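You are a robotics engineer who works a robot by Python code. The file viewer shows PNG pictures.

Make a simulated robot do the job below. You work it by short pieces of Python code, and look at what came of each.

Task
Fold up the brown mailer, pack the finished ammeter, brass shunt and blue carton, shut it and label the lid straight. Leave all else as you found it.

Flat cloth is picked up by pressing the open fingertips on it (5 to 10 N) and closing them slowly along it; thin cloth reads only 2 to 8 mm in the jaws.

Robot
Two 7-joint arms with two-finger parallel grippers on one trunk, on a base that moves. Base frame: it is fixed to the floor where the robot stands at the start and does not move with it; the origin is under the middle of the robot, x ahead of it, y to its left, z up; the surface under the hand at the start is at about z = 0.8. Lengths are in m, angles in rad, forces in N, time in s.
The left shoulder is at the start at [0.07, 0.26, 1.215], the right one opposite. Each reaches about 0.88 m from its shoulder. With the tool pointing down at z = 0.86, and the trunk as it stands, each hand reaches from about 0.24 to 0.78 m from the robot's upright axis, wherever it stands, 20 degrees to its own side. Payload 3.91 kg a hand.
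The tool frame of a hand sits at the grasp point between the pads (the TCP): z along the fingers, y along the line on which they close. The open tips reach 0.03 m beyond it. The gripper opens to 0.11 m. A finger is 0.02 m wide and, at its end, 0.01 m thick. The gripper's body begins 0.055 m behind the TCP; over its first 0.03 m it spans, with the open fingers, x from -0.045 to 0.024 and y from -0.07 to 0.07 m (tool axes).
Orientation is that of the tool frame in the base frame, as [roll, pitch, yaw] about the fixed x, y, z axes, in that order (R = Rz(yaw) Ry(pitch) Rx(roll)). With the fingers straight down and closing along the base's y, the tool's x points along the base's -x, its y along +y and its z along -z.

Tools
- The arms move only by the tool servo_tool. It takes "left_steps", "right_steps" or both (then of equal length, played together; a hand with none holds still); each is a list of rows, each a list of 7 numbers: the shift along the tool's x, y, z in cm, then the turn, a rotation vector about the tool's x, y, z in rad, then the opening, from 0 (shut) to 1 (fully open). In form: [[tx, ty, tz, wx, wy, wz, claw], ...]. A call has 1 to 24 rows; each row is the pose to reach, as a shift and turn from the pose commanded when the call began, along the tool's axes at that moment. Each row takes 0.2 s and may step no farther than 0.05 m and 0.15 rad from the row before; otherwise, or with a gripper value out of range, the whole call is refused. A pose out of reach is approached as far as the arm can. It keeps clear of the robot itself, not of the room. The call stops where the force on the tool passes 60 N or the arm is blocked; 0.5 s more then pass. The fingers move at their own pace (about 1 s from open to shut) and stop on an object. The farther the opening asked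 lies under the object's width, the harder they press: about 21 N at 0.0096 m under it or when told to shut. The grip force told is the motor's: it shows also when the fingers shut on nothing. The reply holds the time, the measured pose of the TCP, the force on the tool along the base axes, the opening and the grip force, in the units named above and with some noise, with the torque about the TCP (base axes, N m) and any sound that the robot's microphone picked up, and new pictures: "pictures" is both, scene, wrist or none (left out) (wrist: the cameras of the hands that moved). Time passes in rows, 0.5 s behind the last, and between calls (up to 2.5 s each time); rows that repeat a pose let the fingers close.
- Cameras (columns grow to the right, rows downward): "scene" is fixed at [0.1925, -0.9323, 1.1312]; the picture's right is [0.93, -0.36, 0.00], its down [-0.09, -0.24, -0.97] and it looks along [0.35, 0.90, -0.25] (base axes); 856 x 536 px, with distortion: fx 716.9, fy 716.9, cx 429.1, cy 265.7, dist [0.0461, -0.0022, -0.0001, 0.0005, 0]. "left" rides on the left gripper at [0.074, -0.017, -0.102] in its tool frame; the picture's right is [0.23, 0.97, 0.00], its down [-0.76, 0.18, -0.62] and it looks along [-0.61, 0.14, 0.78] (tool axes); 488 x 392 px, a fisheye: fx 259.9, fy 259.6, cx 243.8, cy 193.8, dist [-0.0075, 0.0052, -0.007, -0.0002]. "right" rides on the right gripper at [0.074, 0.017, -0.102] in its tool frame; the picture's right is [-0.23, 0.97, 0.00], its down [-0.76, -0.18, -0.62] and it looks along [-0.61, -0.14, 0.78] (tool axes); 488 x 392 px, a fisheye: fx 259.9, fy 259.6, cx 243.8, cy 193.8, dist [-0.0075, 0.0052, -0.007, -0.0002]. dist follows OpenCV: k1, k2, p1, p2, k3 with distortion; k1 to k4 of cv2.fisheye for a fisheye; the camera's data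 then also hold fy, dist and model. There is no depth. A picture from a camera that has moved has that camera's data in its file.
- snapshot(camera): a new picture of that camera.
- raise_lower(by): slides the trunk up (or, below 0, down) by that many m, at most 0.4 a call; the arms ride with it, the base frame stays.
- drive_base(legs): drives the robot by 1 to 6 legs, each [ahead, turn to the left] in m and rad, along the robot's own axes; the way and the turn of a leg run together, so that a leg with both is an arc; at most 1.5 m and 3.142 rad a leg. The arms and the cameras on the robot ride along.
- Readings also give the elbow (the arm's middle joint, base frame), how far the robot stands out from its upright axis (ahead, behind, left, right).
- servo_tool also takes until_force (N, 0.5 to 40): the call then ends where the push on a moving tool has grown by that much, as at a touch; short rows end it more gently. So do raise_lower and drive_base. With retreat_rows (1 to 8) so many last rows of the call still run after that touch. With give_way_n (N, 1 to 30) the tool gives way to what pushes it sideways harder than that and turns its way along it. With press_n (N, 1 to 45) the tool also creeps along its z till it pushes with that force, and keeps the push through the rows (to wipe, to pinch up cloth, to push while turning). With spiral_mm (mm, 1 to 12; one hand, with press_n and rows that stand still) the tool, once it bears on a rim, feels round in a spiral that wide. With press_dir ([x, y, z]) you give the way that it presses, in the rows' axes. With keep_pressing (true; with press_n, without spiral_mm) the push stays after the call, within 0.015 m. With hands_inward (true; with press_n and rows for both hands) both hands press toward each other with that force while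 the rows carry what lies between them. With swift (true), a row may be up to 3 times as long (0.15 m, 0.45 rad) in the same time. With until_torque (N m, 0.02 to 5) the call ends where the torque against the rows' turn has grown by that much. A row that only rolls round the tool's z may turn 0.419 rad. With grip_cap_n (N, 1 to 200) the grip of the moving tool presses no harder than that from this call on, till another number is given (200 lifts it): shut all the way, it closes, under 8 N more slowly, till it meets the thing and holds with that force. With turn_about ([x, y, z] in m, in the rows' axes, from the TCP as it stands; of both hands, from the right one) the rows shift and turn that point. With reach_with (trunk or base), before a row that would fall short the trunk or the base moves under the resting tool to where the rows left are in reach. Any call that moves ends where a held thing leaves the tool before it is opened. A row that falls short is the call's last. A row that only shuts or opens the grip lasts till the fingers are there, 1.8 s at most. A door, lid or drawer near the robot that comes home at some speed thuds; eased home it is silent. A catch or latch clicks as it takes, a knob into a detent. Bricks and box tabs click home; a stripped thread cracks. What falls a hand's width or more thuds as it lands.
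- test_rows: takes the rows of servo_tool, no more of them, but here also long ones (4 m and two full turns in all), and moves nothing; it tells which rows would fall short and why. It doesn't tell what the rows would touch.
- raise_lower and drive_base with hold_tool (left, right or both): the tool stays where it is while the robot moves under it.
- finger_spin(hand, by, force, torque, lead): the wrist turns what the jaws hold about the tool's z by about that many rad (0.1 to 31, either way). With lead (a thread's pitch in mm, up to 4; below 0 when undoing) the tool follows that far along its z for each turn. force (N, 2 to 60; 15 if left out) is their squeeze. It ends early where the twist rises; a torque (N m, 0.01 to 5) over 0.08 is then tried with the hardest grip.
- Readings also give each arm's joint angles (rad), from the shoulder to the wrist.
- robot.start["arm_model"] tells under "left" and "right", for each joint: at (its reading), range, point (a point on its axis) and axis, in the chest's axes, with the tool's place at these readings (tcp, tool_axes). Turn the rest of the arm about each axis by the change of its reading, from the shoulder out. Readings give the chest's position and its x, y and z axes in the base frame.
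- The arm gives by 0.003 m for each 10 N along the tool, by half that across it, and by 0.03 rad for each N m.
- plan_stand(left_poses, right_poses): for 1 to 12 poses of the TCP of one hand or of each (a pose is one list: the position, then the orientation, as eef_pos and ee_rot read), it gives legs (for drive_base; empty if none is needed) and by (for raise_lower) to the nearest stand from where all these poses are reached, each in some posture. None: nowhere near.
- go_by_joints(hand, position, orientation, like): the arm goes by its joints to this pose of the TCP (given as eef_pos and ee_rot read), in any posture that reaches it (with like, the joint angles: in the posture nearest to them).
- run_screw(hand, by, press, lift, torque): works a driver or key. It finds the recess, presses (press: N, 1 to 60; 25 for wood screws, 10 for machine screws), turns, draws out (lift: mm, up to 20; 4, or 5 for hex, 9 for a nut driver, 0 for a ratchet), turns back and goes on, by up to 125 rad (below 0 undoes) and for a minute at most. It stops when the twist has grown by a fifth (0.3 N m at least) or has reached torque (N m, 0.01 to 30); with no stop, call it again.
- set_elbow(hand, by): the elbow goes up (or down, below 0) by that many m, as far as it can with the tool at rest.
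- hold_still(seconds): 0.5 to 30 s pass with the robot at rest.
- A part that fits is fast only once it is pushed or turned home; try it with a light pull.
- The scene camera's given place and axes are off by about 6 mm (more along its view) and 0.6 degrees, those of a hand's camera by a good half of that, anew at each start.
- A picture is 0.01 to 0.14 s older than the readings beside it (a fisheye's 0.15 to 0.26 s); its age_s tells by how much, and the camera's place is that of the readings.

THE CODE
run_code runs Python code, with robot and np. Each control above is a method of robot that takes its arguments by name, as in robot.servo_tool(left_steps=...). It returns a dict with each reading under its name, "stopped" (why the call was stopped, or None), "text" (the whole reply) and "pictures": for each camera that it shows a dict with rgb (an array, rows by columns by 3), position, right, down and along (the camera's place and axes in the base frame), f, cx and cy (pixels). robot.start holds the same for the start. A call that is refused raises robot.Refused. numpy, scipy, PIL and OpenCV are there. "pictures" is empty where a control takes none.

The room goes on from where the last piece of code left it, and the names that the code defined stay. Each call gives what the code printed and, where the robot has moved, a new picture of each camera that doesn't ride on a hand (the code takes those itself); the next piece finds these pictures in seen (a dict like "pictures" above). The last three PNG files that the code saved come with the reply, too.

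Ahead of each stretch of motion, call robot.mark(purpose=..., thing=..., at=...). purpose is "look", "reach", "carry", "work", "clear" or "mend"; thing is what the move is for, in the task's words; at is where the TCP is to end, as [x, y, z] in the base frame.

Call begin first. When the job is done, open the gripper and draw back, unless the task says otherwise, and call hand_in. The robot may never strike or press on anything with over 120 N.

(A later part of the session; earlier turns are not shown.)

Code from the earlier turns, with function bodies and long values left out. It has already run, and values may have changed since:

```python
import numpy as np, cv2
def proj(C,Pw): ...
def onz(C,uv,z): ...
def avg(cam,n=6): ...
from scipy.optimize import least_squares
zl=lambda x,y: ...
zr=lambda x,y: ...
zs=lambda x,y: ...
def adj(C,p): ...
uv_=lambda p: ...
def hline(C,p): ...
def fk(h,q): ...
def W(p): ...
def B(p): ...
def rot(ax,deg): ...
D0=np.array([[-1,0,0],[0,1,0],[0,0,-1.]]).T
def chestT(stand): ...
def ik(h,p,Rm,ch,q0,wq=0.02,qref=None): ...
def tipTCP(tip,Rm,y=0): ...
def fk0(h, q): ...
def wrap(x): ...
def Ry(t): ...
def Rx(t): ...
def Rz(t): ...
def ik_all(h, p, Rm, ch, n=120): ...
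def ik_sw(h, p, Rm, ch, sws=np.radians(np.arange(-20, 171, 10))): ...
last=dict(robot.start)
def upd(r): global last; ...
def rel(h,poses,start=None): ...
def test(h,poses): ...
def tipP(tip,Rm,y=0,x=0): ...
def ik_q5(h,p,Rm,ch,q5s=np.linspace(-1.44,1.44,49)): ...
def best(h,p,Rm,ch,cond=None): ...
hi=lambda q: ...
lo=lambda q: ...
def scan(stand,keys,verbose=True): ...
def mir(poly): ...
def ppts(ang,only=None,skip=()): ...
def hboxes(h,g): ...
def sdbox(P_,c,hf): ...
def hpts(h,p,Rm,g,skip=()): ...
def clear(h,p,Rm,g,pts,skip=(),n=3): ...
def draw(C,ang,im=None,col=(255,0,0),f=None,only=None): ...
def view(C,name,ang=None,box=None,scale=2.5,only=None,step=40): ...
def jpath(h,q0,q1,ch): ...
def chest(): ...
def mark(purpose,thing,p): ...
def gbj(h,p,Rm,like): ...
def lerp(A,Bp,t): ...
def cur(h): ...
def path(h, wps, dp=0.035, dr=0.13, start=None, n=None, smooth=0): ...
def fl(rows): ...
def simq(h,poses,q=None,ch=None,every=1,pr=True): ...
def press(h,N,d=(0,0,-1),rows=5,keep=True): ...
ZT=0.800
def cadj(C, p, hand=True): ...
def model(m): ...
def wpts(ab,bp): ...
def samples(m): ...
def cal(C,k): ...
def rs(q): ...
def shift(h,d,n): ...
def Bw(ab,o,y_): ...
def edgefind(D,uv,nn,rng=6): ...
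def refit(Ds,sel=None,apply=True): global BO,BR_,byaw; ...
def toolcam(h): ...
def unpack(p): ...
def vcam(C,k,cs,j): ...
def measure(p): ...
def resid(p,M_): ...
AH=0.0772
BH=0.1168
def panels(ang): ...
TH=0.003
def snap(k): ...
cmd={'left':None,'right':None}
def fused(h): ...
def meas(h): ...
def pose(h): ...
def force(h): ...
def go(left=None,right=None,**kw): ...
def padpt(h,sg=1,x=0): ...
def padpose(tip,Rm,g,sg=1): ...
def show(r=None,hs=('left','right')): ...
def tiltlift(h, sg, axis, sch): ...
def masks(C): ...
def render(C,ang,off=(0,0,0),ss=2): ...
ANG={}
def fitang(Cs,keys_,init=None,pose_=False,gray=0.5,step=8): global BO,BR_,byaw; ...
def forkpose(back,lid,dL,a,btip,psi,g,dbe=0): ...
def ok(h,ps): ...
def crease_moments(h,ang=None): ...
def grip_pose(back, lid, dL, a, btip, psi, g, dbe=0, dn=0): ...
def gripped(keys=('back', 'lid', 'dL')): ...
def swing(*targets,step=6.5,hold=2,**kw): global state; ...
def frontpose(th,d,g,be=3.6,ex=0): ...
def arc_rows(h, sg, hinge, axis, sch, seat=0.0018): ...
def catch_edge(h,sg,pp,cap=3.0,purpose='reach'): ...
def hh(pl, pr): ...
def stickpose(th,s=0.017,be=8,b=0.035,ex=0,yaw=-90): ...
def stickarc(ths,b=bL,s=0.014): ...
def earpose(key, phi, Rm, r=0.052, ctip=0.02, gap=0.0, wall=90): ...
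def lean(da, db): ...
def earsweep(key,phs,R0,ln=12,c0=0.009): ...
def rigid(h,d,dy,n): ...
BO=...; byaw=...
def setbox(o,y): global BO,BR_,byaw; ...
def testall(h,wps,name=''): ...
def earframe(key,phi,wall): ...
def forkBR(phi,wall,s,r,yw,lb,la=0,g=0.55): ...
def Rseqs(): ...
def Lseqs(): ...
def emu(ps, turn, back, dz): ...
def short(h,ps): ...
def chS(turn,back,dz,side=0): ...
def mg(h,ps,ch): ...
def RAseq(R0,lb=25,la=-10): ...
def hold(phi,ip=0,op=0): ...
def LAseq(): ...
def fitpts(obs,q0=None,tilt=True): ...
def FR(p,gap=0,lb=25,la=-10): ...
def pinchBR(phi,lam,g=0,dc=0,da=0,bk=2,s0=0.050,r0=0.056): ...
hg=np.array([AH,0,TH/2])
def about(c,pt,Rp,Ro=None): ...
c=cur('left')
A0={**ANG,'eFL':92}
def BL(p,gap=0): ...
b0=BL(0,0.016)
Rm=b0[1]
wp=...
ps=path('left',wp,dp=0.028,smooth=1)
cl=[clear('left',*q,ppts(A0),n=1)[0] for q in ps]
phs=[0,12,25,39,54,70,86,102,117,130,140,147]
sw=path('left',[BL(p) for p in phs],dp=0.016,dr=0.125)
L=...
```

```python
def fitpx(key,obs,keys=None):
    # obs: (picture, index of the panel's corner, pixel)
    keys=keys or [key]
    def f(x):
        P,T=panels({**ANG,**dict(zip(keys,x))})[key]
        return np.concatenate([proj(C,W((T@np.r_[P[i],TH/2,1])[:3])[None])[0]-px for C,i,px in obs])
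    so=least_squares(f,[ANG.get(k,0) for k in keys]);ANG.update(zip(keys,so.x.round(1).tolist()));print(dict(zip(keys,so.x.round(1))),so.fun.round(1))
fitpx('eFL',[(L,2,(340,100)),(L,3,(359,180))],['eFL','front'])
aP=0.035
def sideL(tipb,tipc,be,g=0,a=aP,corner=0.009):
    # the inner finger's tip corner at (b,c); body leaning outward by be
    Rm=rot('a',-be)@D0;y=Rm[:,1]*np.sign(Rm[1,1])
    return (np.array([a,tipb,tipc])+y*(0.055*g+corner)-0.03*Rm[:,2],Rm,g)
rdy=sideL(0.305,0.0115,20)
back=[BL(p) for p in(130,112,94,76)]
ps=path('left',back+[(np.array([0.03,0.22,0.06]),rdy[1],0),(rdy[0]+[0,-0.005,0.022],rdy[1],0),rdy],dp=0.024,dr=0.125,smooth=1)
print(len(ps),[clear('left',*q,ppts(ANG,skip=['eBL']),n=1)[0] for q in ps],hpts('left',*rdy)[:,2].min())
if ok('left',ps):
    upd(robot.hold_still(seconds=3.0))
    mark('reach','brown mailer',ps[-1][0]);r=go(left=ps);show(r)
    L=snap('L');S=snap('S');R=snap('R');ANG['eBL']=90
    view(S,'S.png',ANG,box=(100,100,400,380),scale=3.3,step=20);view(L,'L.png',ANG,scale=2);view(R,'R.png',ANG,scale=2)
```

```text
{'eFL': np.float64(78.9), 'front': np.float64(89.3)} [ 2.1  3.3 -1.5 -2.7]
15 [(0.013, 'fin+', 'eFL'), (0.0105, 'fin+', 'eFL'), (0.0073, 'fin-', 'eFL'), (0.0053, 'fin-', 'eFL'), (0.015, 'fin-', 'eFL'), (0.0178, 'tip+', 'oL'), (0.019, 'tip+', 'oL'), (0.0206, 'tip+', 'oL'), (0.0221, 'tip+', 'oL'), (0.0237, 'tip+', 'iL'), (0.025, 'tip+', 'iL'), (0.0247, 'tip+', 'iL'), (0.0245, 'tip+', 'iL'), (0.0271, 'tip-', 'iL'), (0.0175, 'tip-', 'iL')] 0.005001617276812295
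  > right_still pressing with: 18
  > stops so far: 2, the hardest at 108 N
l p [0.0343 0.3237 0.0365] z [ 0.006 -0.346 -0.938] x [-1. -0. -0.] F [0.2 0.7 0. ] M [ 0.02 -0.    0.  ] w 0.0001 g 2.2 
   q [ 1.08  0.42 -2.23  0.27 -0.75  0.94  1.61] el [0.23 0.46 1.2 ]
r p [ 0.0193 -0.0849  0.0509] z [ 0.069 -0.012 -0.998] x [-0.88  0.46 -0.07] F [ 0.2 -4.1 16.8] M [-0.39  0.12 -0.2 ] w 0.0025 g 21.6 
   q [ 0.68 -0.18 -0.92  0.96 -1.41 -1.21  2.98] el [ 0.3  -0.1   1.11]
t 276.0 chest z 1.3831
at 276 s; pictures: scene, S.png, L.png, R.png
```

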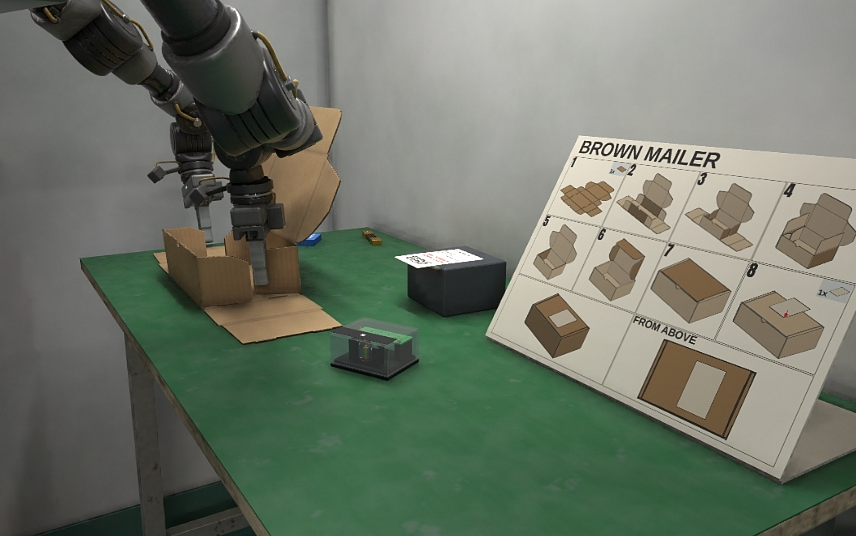

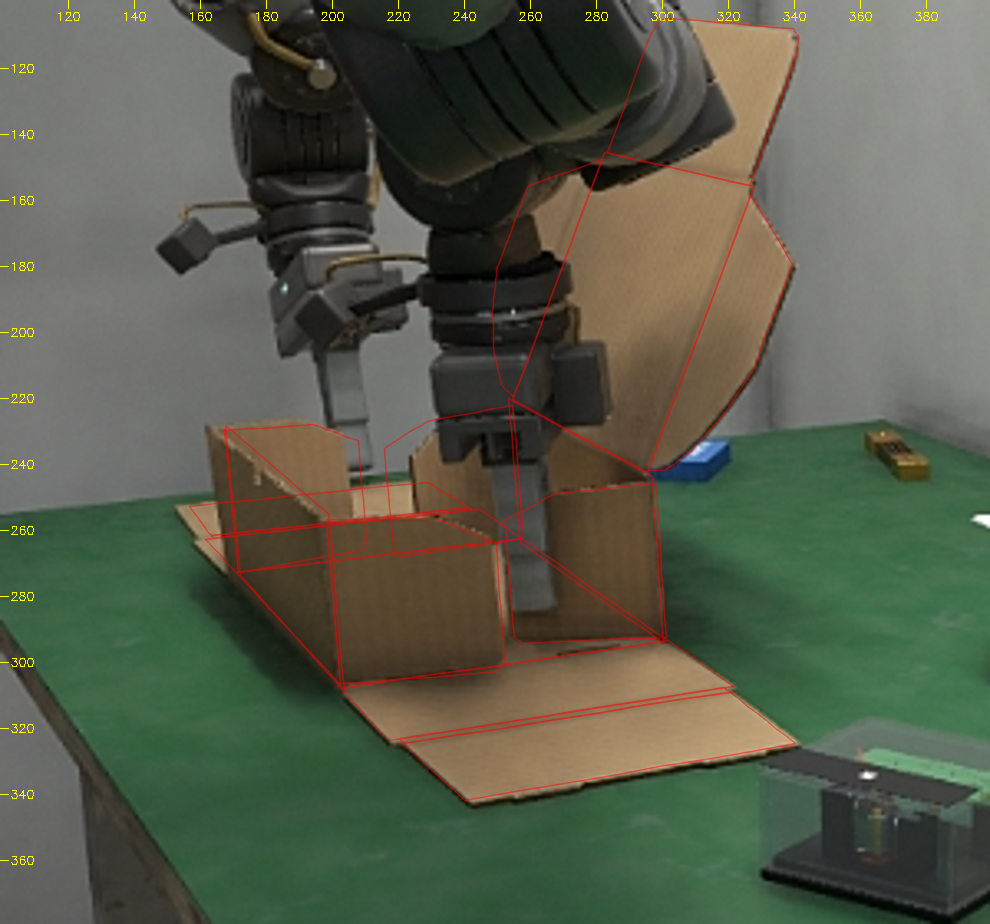

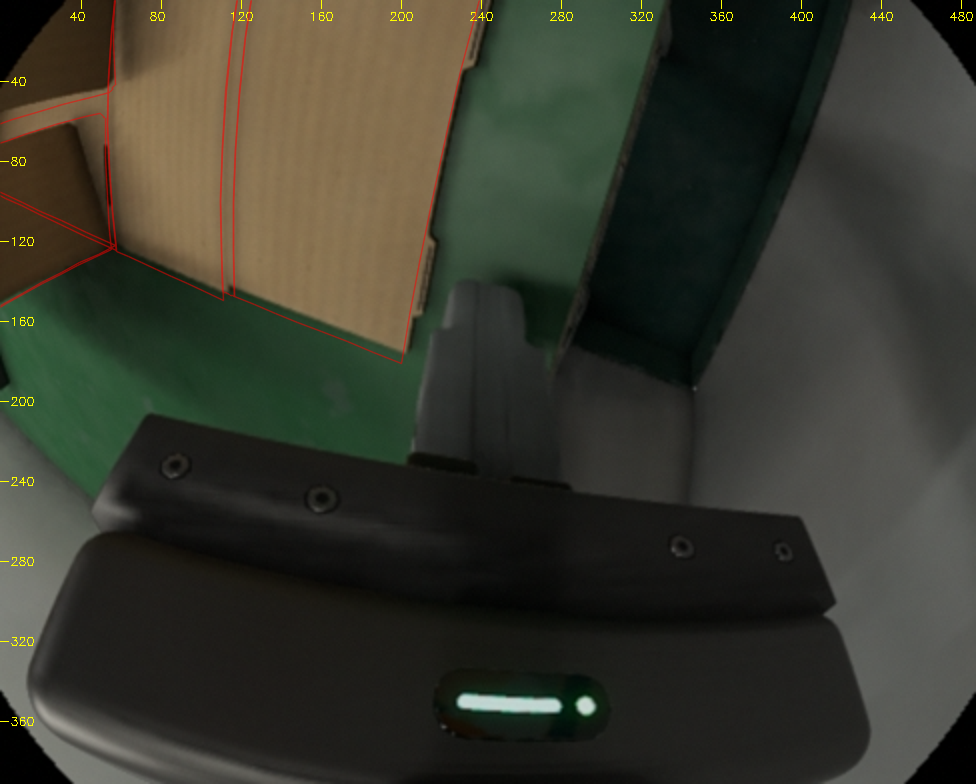

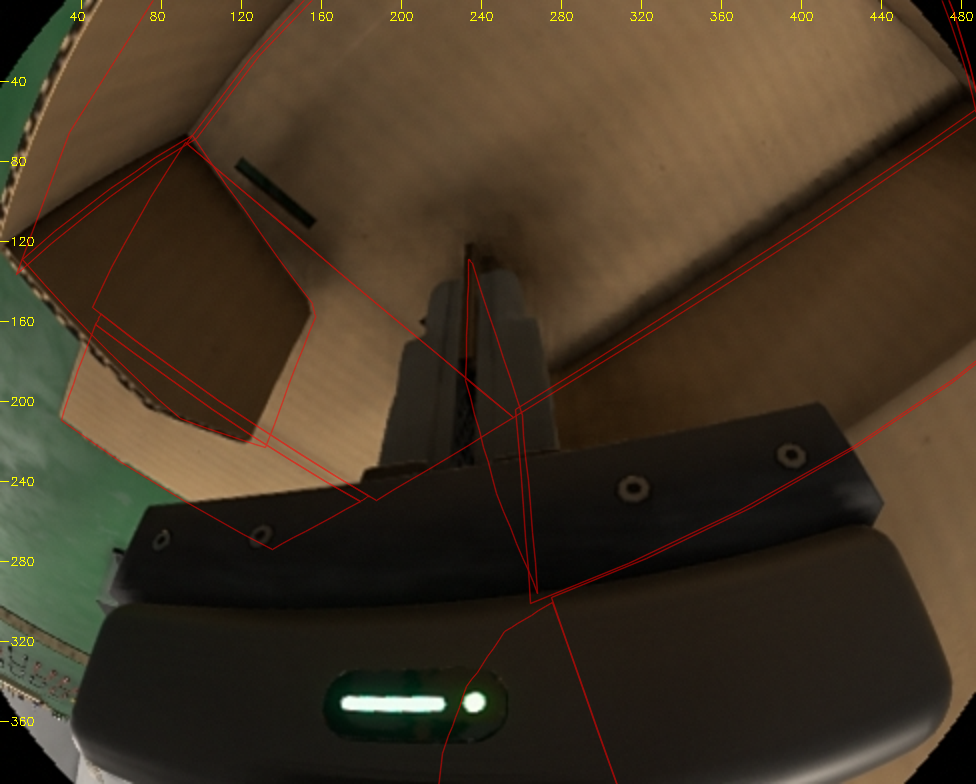

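```python
refit([S],lambda ab:(np.abs(ab[:,0])<0.078))
ANG['front']=86.5;fitpx('eBL',[(S,3,(223.8,238)),(L,2,(38,62))])
cmd['right']=None;c=cur('right');cR0=c;pv=np.array([0,-BH,0])
ps=[c,c]+[about(c,pv,rot('a',4.0*s)) for s in(.33,.66,1,1)]
if ok('right',ps):
    mark('work','brown mailer',ps[-1][0])
    r=go(right=ps,press_n=6,press_dir=[float(x) for x in c[1].T@np.array([0,0,-1.])],keep_pressing=True);show(r)
    L=snap('L');S=snap('S');R=snap('R')
    view(S,'S.png',ANG,box=(100,100,400,380),scale=3.3,step=20);view(L,'L.png',ANG,scale=2)
```

```text
refit [51] cost 8.6 shift [-0.0031 -0.0034] yaw 0.92
{'eBL': np.float64(118.4)} [-0.3  0.7 -5.  -4.1]
  > right_still pressing with: 6
  > stops so far: 2, the hardest at 108 N
l p [0.0433 0.3269 0.0351] z [-0.001 -0.348 -0.938] x [-1.    0.01 -0.  ] F [ 0.2 -0.5  0.5] M [-0.01  0.   -0.04] w 0.0001 g 2.7 
   q [ 1.08  0.42 -2.23  0.27 -0.74  0.94  1.62] el [0.23 0.46 1.2 ]
r p [ 0.0212 -0.0857  0.0533] z [ 0.068  0.05  -0.996] x [-0.88  0.47 -0.04] F [ 2.6 -0.1  8. ] M [-0.38  0.1   0.05] w 0.0025 g 20.7 
   q [ 0.65 -0.13 -0.9   1.07 -1.41 -1.18  2.98] el [ 0.3  -0.11  1.1 ]
t 277.4 chest z 1.384
at 277 s; pictures: scene, S.png, L.png
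```

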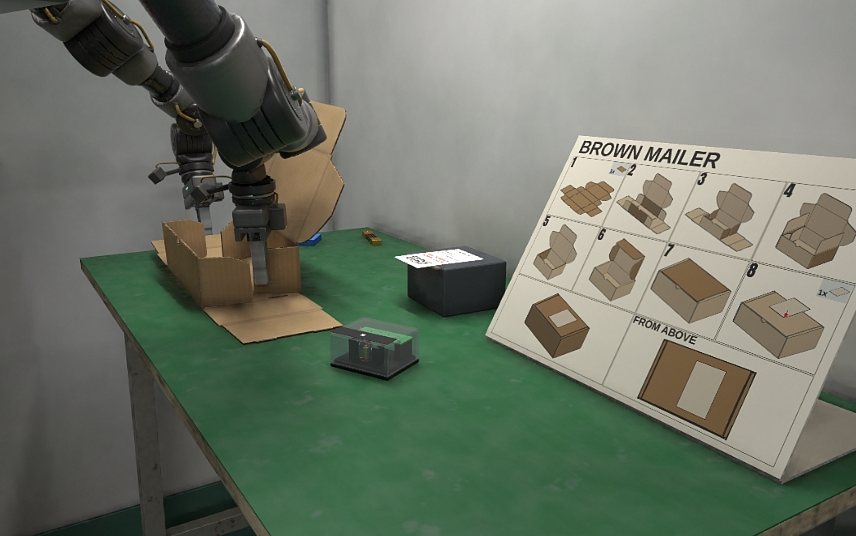

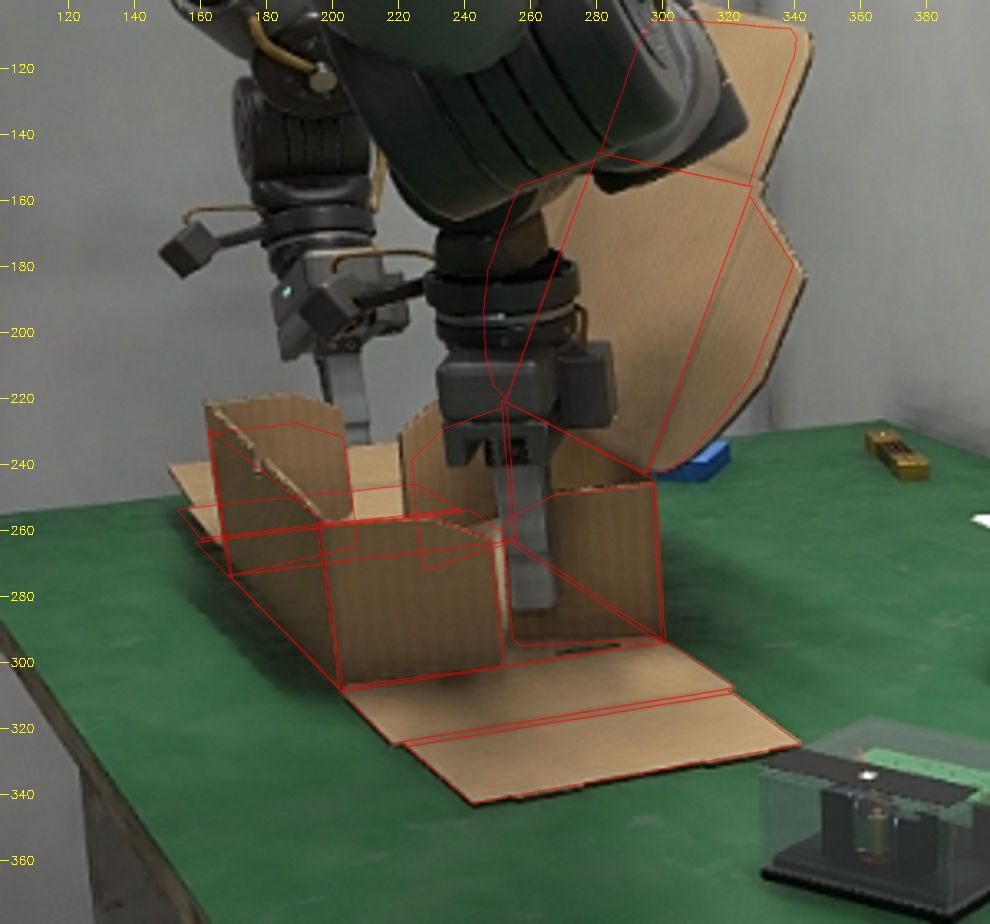

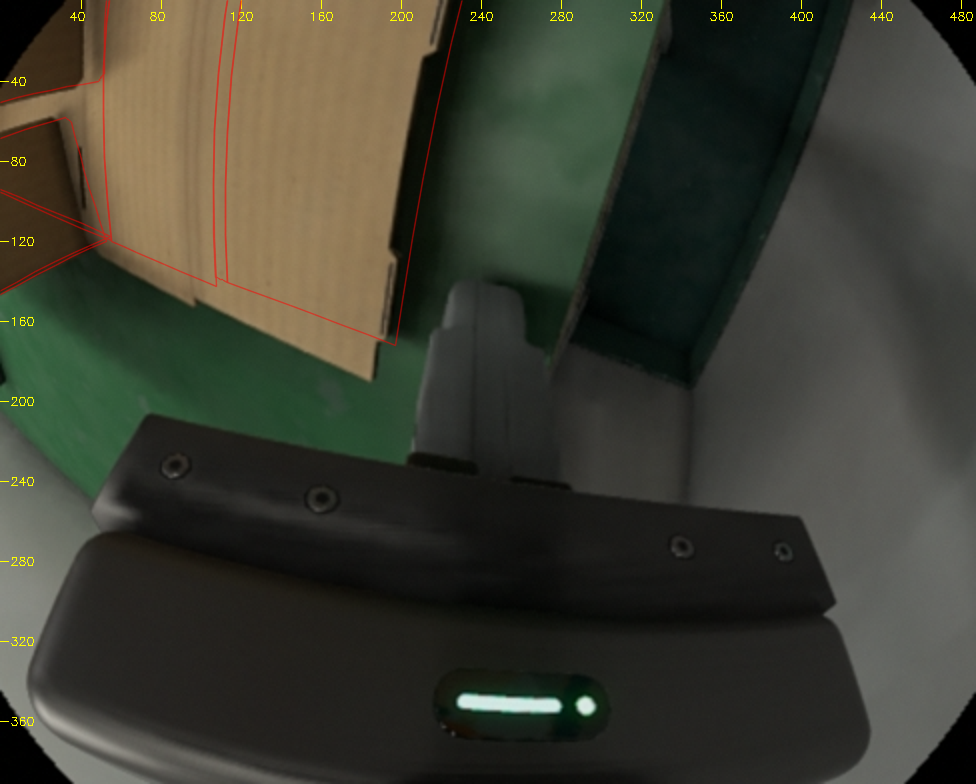

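```python
def fitroll(obs):
    def f(q):
        res=[]
        for C,p,px,w in obs:
            p=np.array(p,float)
            if p[1]>-BH: p=pv+rot('a',q[3])@(p-pv)
            P=np.r_[q[:2],ZT]+Rz(q[2])@p;res+=list((proj(C,P[None])[0]-px)*w)
        return np.array(res)
    so=least_squares(f,np.r_[BO[:2],byaw,3.],x_scale=[.01,.01,.01,1]);print(so.fun.round(1),'roll',so.x[3].round(2));return so.x
obs=[(S,(-0.0702,-0.2881,.003),(242.7,342.6),1),(S,(0.0702,-0.2881,.003),(342,324.8),1),(S,(-0.0702,0.2881,.003),(150.3,240.5),1),
     (L,(0.0702,0.2881,.003),(186,190),.7),(L,(0.0774,0.2005,.003),(97.5,153),.7),(L,(0.04,0.112,.003),(40.5,88),.7)]
q=fitroll(obs);setbox(np.r_[q[:2],BO[2]],q[2]);cmd['left']=cmd['right']=None;roll=q[3]
eg=pv+rot('a',roll)@(np.array([0.04,0.291,0])-pv);print('tab edge',eg)
print(B(onz(L,np.array([195.,129]),0.8+eg[2]+0.003)),B(onz(L,np.array([190.,168]),0.8+eg[2]+0.003)));show(None)
p,Rm=meas('left');print('tip corner',p+Rm@[0,-0.009,0.03])
```

```text
[-0.  -1.3 -0.4 -1.3  0.2  1.   0.2  0.1 -1.3 -0.4  0.2  0.4] roll 3.37
tab edge [0.04       0.29029538 0.02396224]
[0.02861171 0.28815177 0.02696224] [0.05334257 0.28817616 0.02696224]
l p [0.0455 0.3211 0.0351] z [-0.003 -0.348 -0.938] x [-1.    0.02 -0.  ] F [ 0.2 -0.5  0.5] M [-0.01  0.   -0.04] w 0.0001 g 2.7 
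   q [ 1.08  0.42 -2.23  0.27 -0.74  0.94  1.62] el [0.23 0.46 1.2 ]
r p [ 0.0206 -0.0913  0.0533] z [ 0.068  0.05  -0.996] x [-0.88  0.48 -0.04] F [ 2.6 -0.1  8. ] M [-0.38  0.1   0.05] w 0.0025 g 20.7 
   q [ 0.65 -0.13 -0.9   1.07 -1.41 -1.18  2.98] el [ 0.3  -0.11  1.1 ]
t 277.4 chest z 1.384
tip corner [0.04529633 0.30218917 0.01010343]
at 277 s; pictures: none, as the robot has not moved
```

```python
aP=0.041
ps=[sideL(b,c_,20,a=aP) for b,c_ in((0.292,0.0102),(0.2835,0.0102),(0.2815,0.012),(0.2805,0.018))]
mark('reach','brown mailer',ps[-1][0])
if ok('left',ps):
    r=go(left=ps);show(r)
    print('F',force('left'))
c=cur('right');lev=about(c,pv,rot('a',-3.7));hgR=np.array([AH,-0.1143,TH/2])
def Rturn(s,back): 
    q=about(c,pv,rot('a',-3.7*min(1,s*1.6)));return about(about(q,hgR,rot('c',24*s)),hg,rot('b',back))
pr=[Rturn(s,bk) for s,bk in((0.05,1.5),(.2,2.5),(.4,2.5),(.6,2.5),(.8,2.5),(1,2.0),(1,0.3))]
print(short('right',pr),[clear('right',*q,ppts(ANG,skip=['eBR']),n=1)[0] for q in pr[-3:]],pr[-1][0],pr[-1][1][:,0],pr[-1][1][:,2])
L=snap('L');S=snap('S');view(S,'S.png',ANG,box=(100,100,400,380),scale=3.3,step=20);view(L,'L.png',ANG,scale=2)
```

```text
> right_still pressing with: 6
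  > stops so far: 2, the hardest at 108 N
l p [0.0405 0.3005 0.0433] z [-0.002 -0.341 -0.94 ] x [-1.  0.  0.] F [0.2 2.8 0.3] M [ 0.02 -0.01 -0.02] w 0.0001 g 2.8 
   q [ 1.12  0.53 -1.92  0.52 -0.95  0.61  1.49] el [0.22 0.49 1.22]
r p [ 0.0206 -0.0916  0.0531] z [ 0.067  0.049 -0.997] x [-0.88  0.48 -0.04] F [-0.2 -0.6  6.8] M [-0.34  0.01  0.  ] w 0.0025 g 21.1 
   q [ 0.65 -0.13 -0.9   1.06 -1.41 -1.18  2.98] el [ 0.3  -0.11  1.1 ]
t 278.6 chest z 1.3839
F [0.20926143 2.8082396  0.3       ]
ok [(0.0175, 'fin-', 'eFR'), (0.0147, 'fin-', 'eFR'), (0.0131, 'fin-', 'eFR')] [ 0.01513123 -0.11348453  0.05171204] [-0.99509723  0.07778512 -0.06108168] [ 0.06229965  0.01332672 -0.99796851]
at 279 s; pictures: scene, S.png, L.png
```

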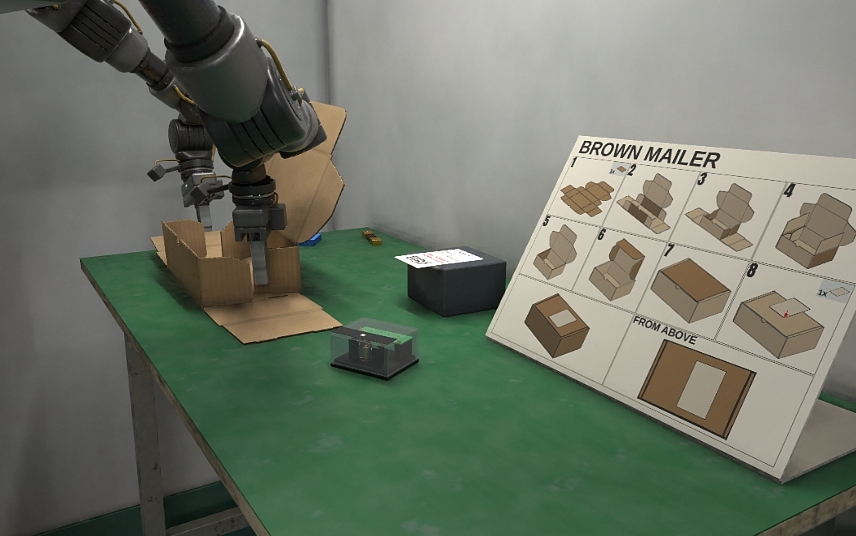

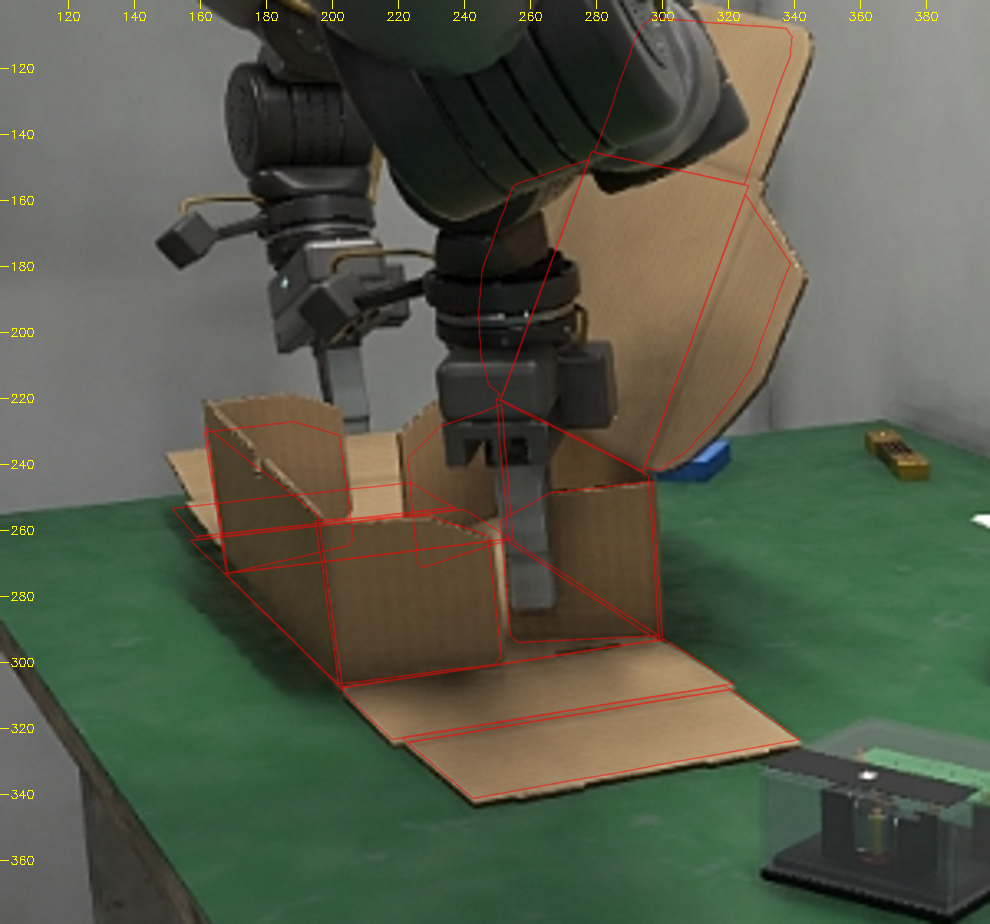

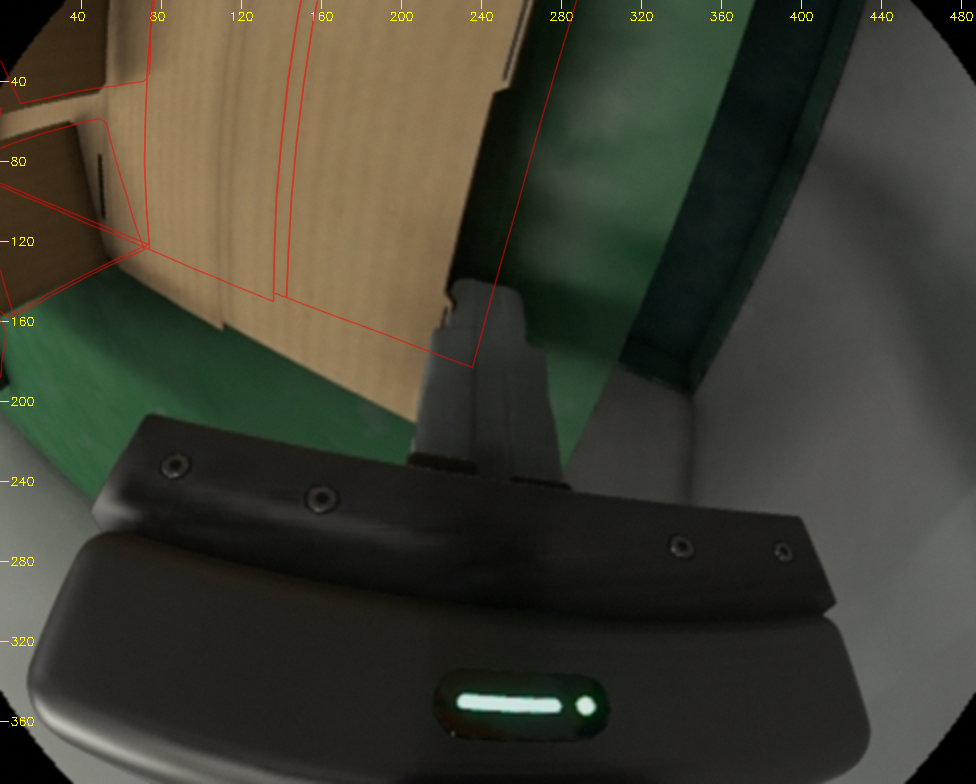

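```python
mark('work','brown mailer',pr[-1][0]);r=go(right=pr);show(r)
if r['stopped'] is None:
    r=press('right',16,rows=5);show(r)
L=snap('L');S=snap('S');R=snap('R');ANG.update(eBR=94,oL=10,eBL=100)
view(S,'S.png',ANG,box=(100,100,400,380),scale=3.3,step=20);view(L,'L.png',ANG,scale=2);view(R,'R.png',ANG,scale=2)
```

```text
> stops so far: 2, the hardest at 108 N
l p [0.0412 0.2999 0.0424] z [-0.002 -0.342 -0.94 ] x [-1.  0.  0.] F [-0.   0.4 -0.7] M [-0.01 -0.01  0.02] w 0.0001 g 3.1 
   q [ 1.12  0.52 -1.92  0.52 -0.95  0.61  1.49] el [0.22 0.49 1.23]
r p [ 0.0147 -0.1143  0.0515] z [ 0.058  0.031 -0.998] x [-1.    0.08 -0.06] F [ 0.1 -0.5  4.8] M [-0.04  0.05 -0.07] w 0.0025 g 21.0 
   q [ 0.76 -0.05 -1.18  1.15 -1.45 -0.95  2.82] el [ 0.33 -0.13  1.12]
t 280.2 chest z 1.3836
  > right_still pressing with: 16
  > stops so far: 2, the hardest at 108 N
l p [0.04   0.2994 0.043 ] z [-0.002 -0.34  -0.94 ] x [-1.  0.  0.] F [-0.   0.3 -0.2] M [ 0.02 -0.04 -0.01] w 0.0001 g 2.4 
   q [ 1.12  0.52 -1.92  0.52 -0.95  0.61  1.49] el [0.22 0.49 1.23]
r p [ 0.0148 -0.114   0.051 ] z [ 0.063  0.028 -0.998] x [-0.99  0.08 -0.06] F [-1.3 -1.2 16.8] M [-0.15  0.08 -0.06] w 0.0025 g 20.9 
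   q [ 0.76 -0.06 -1.18  1.14 -1.44 -0.95  2.81] el [ 0.34 -0.13  1.12]
t 281.4 chest z 1.3841
at 281 s; pictures: scene, S.png, L.png, R.png
```

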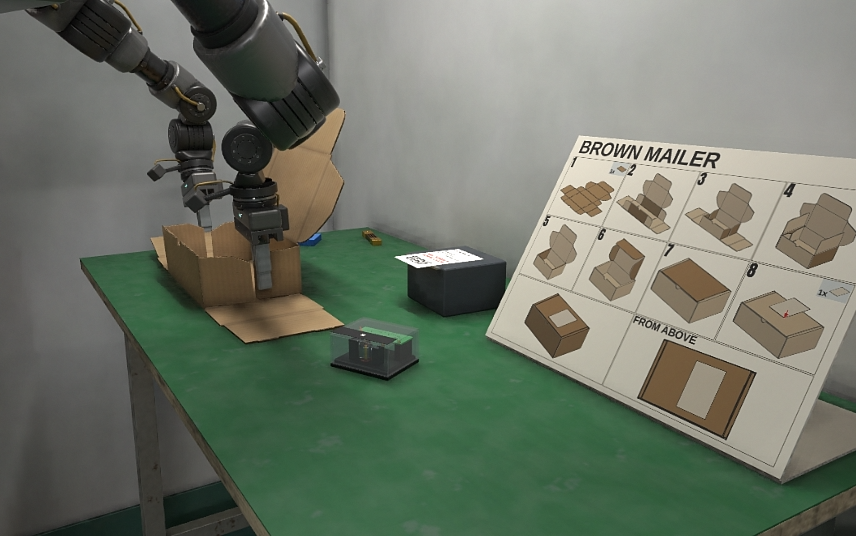

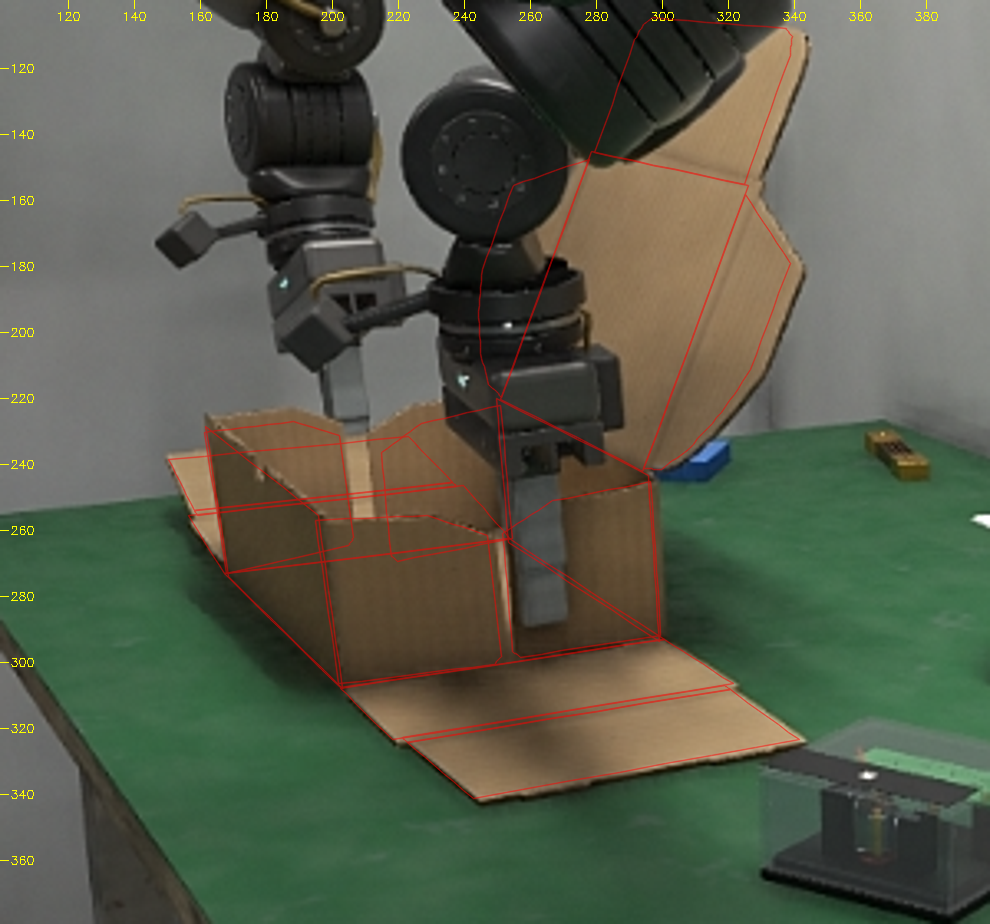

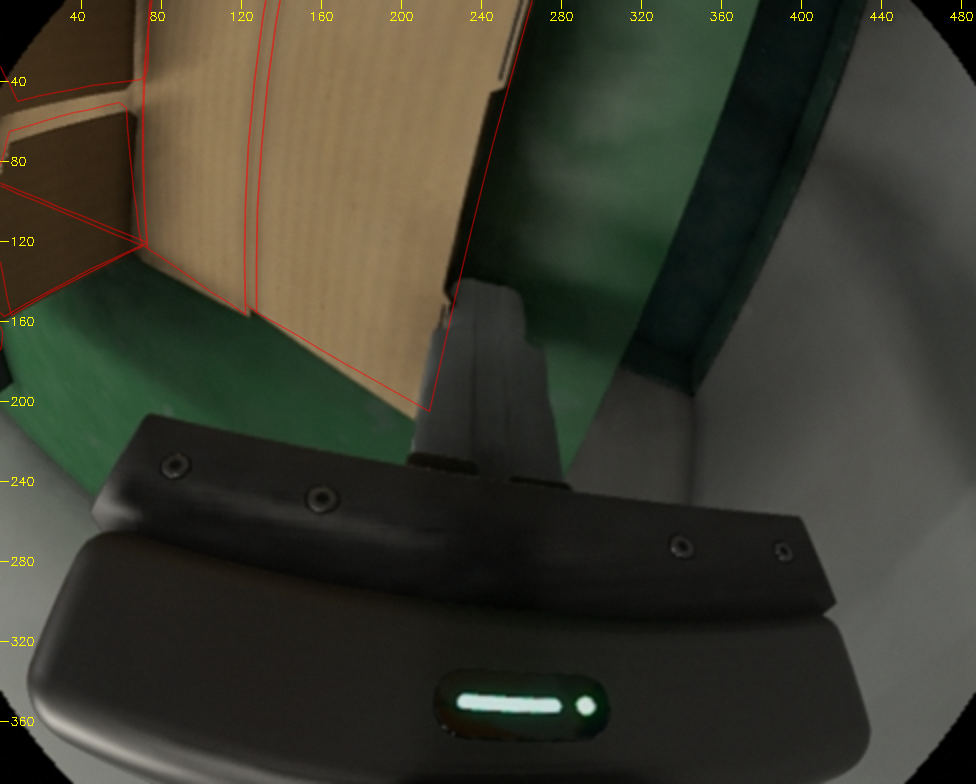

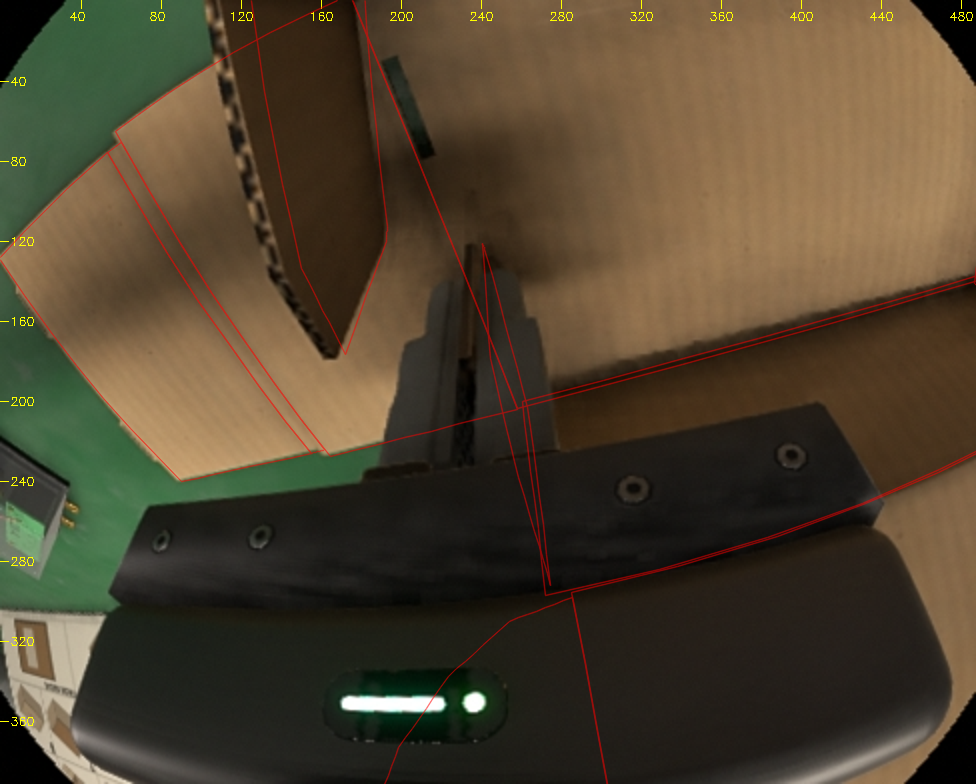

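```python
def polL(th,rr,be,a): t=np.radians(th);return sideL(BH+rr*np.cos(t),TH/2+rr*np.sin(t),be,a=a)
sch=[(9,.1625,20,.041),(14,.161,20,.041),(21,.1595,20,.041),(29,.158,20,.041),(38,.156,20,.041),(48,.154,20,.041),(58,.151,20,.038),(68,.148,18,.030),(77,.145,15,.020),(85,.142,12,.010),(91,.140,10,.004)]
pl=[polL(*x) for x in sch]
cmd['right']=None;c=cur('right');pr=[about(c,pv,rot('a',-1.9*s)) for s in(0.2,.6,1)]
print(short('right',pr),short('left',pl),[hh(q,c)[0] for q in pl[-2:]],clear('left',*pl[-1],ppts(ANG,only=['dL','lid']),n=1));simq('left',pl,every=4)
if ok('right',pr) and ok('left',pl):
    mark('work','brown mailer',pl[-1][0]);r=go(left=pl,right=pr);show(r)
    if r['stopped'] is None: r=press('right',16,rows=3);show(r,['right'])
    L=snap('L');S=snap('S');R=snap('R');ANG.update(eBL=90,eFL=90)
    fitang([S,L],['oL','sL'],{'oL':86,'sL':8},step=4)
    view(S,'S.png',ANG,box=(100,60,400,380),scale=3,step=20);view(L,'L.png',ANG,scale=2);view(R,'R.png',ANG,scale=2)
```

```text
ok ok [0.1539, 0.1369] [(0.0672, 'aux', 'dL')]
   3 e0.000 [ 1.2   0.71 -1.72  0.95 -1.07  0.34  1.61] el [0.19 0.54 1.27]
   7 e0.000 [ 1.24  0.79 -1.59  1.45 -1.16  0.09  1.98] el [0.17 0.56 1.29]
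   10 e0.000 [ 1.25  0.73 -1.61  1.72 -1.23 -0.14  2.29] el [0.19 0.55 1.29]
  > stops so far: 2, the hardest at 108 N
l p [0.0042 0.1278 0.1694] z [ 0.005 -0.17  -0.986] x [-1. -0. -0.] F [1.2 0.7 1.6] M [ 0.03 -0.06 -0.01] w 0.0001 g 2.3 
   q [ 1.25  0.73 -1.61  1.73 -1.23 -0.15  2.3 ] el [0.19 0.55 1.29]
r p [ 0.0146 -0.1116  0.0509] z [ 0.075 -0.003 -0.997] x [-0.99  0.08 -0.07] F [-0.  -0.8  9.7] M [ 0.04 -0.24 -0.07] w 0.0025 g 20.6 
   q [ 0.77 -0.09 -1.19  1.1  -1.46 -0.97  2.83] el [ 0.33 -0.12  1.12]
t 284.0 chest z 1.3844
  > right_still pressing with: 16
  > stops so far: 2, the hardest at 108 N
r p [ 0.0148 -0.1114  0.0504] z [ 0.075 -0.002 -0.997] x [-0.99  0.08 -0.07] F [ 0.  -1.  16.6] M [-0.01 -0.24 -0.06] w 0.0025 g 21.1 
   q [ 0.77 -0.09 -1.19  1.1  -1.46 -0.97  2.82] el [ 0.33 -0.12  1.12]
t 284.7 chest z 1.382
{'back': 91.5, 'lid': -25.3, 'dL': 8.3, 'tuck': 0.7, 'eBL': 90, 'eBR': 94, 'front': 86.5, 'eFL': 90, 'eFR': 74, 'oL': 77.9, 'sL': 31.7}
at 285 s; pictures: scene, S.png, L.png, R.png
```

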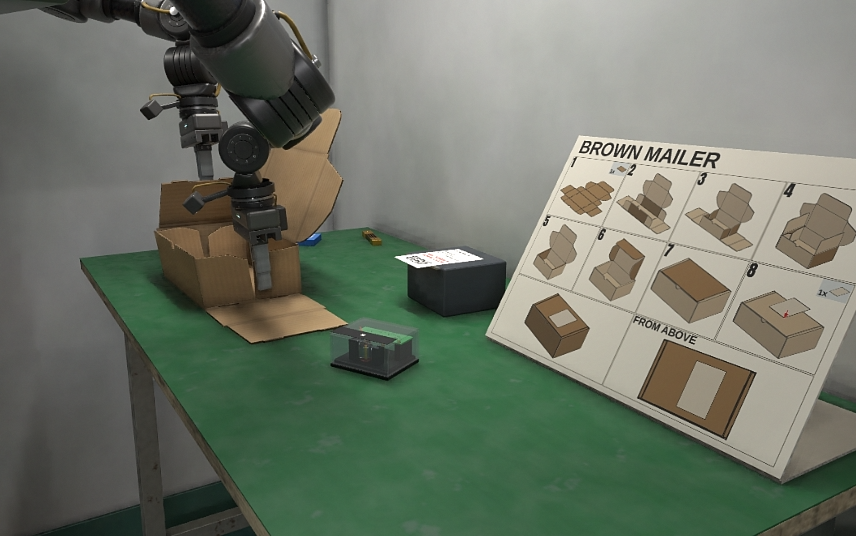

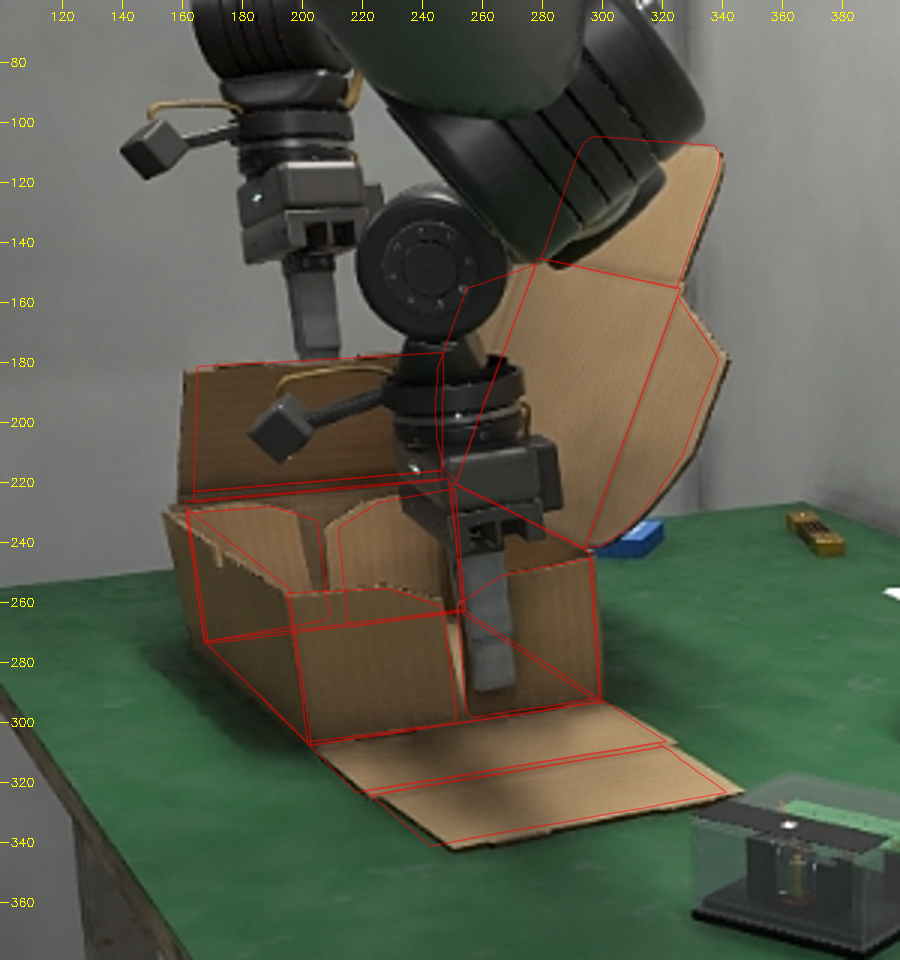

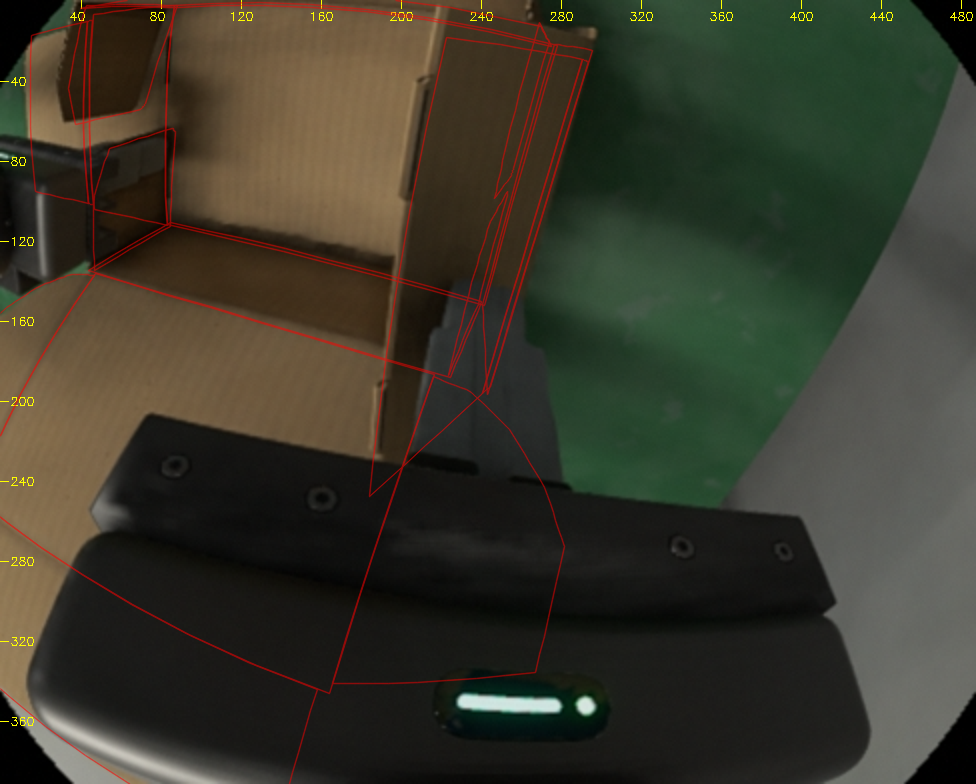

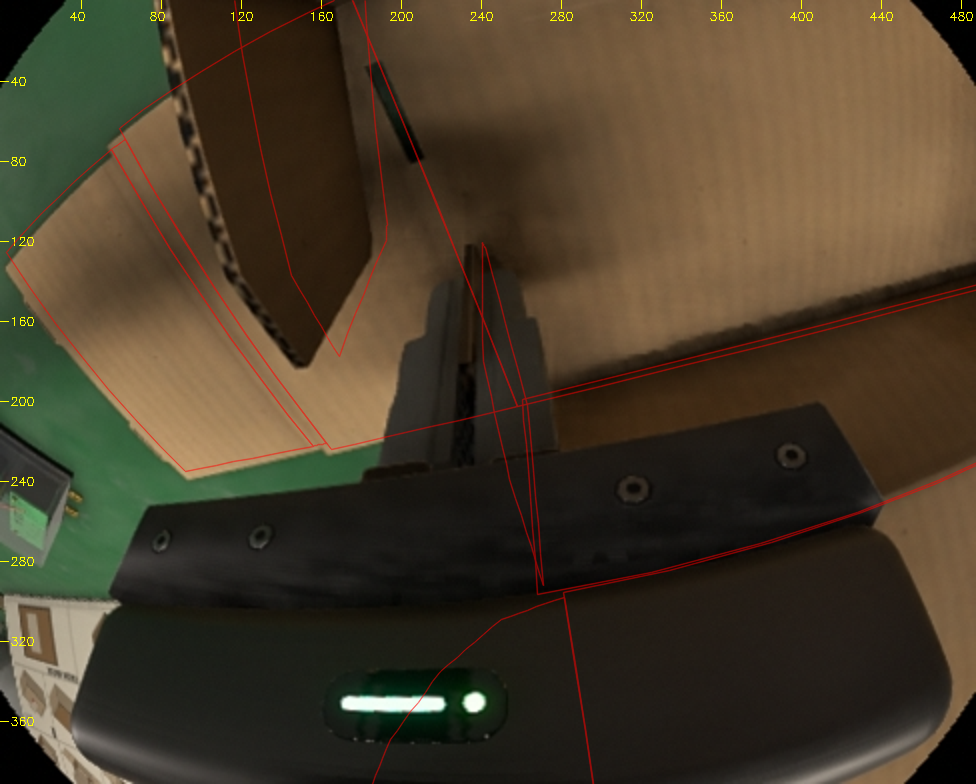

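```python
fitang([S,R,L],['front','oL','sL'],step=3,pose_=True)
view(S,'S.png',ANG,box=(140,160,280,300),scale=7,step=10);view(L,'L.png',ANG,box=(150,0,350,200),scale=5,step=10);view(R,'R.png',ANG,scale=2);show(None)
```

```text
pose shift mm/deg [-3.5 -7.9] 1.94
{'back': 91.5, 'lid': -25.3, 'dL': 8.3, 'tuck': 0.7, 'eBL': 90, 'eBR': 94, 'front': 84.1, 'eFL': 90, 'eFR': 74, 'oL': 72.6, 'sL': 36.7}
l p [0.0116 0.1362 0.1688] z [-0.003 -0.173 -0.985] x [-1.    0.03 -0.  ] F [0.9 0.8 1.4] M [-0.03 -0.04  0.03] w 0.0001 g 2.2 
   q [ 1.25  0.73 -1.61  1.73 -1.23 -0.15  2.3 ] el [0.19 0.55 1.29]
r p [ 0.0148 -0.1041  0.0504] z [ 0.075 -0.005 -0.997] x [-0.99  0.11 -0.07] F [-0.  -1.  16.6] M [-0.02 -0.24 -0.06] w 0.0025 g 21.1 
   q [ 0.77 -0.09 -1.19  1.1  -1.46 -0.97  2.82] el [ 0.33 -0.12  1.12]
t 284.7 chest z 1.382
at 285 s; pictures: S.png, L.png, R.png
```

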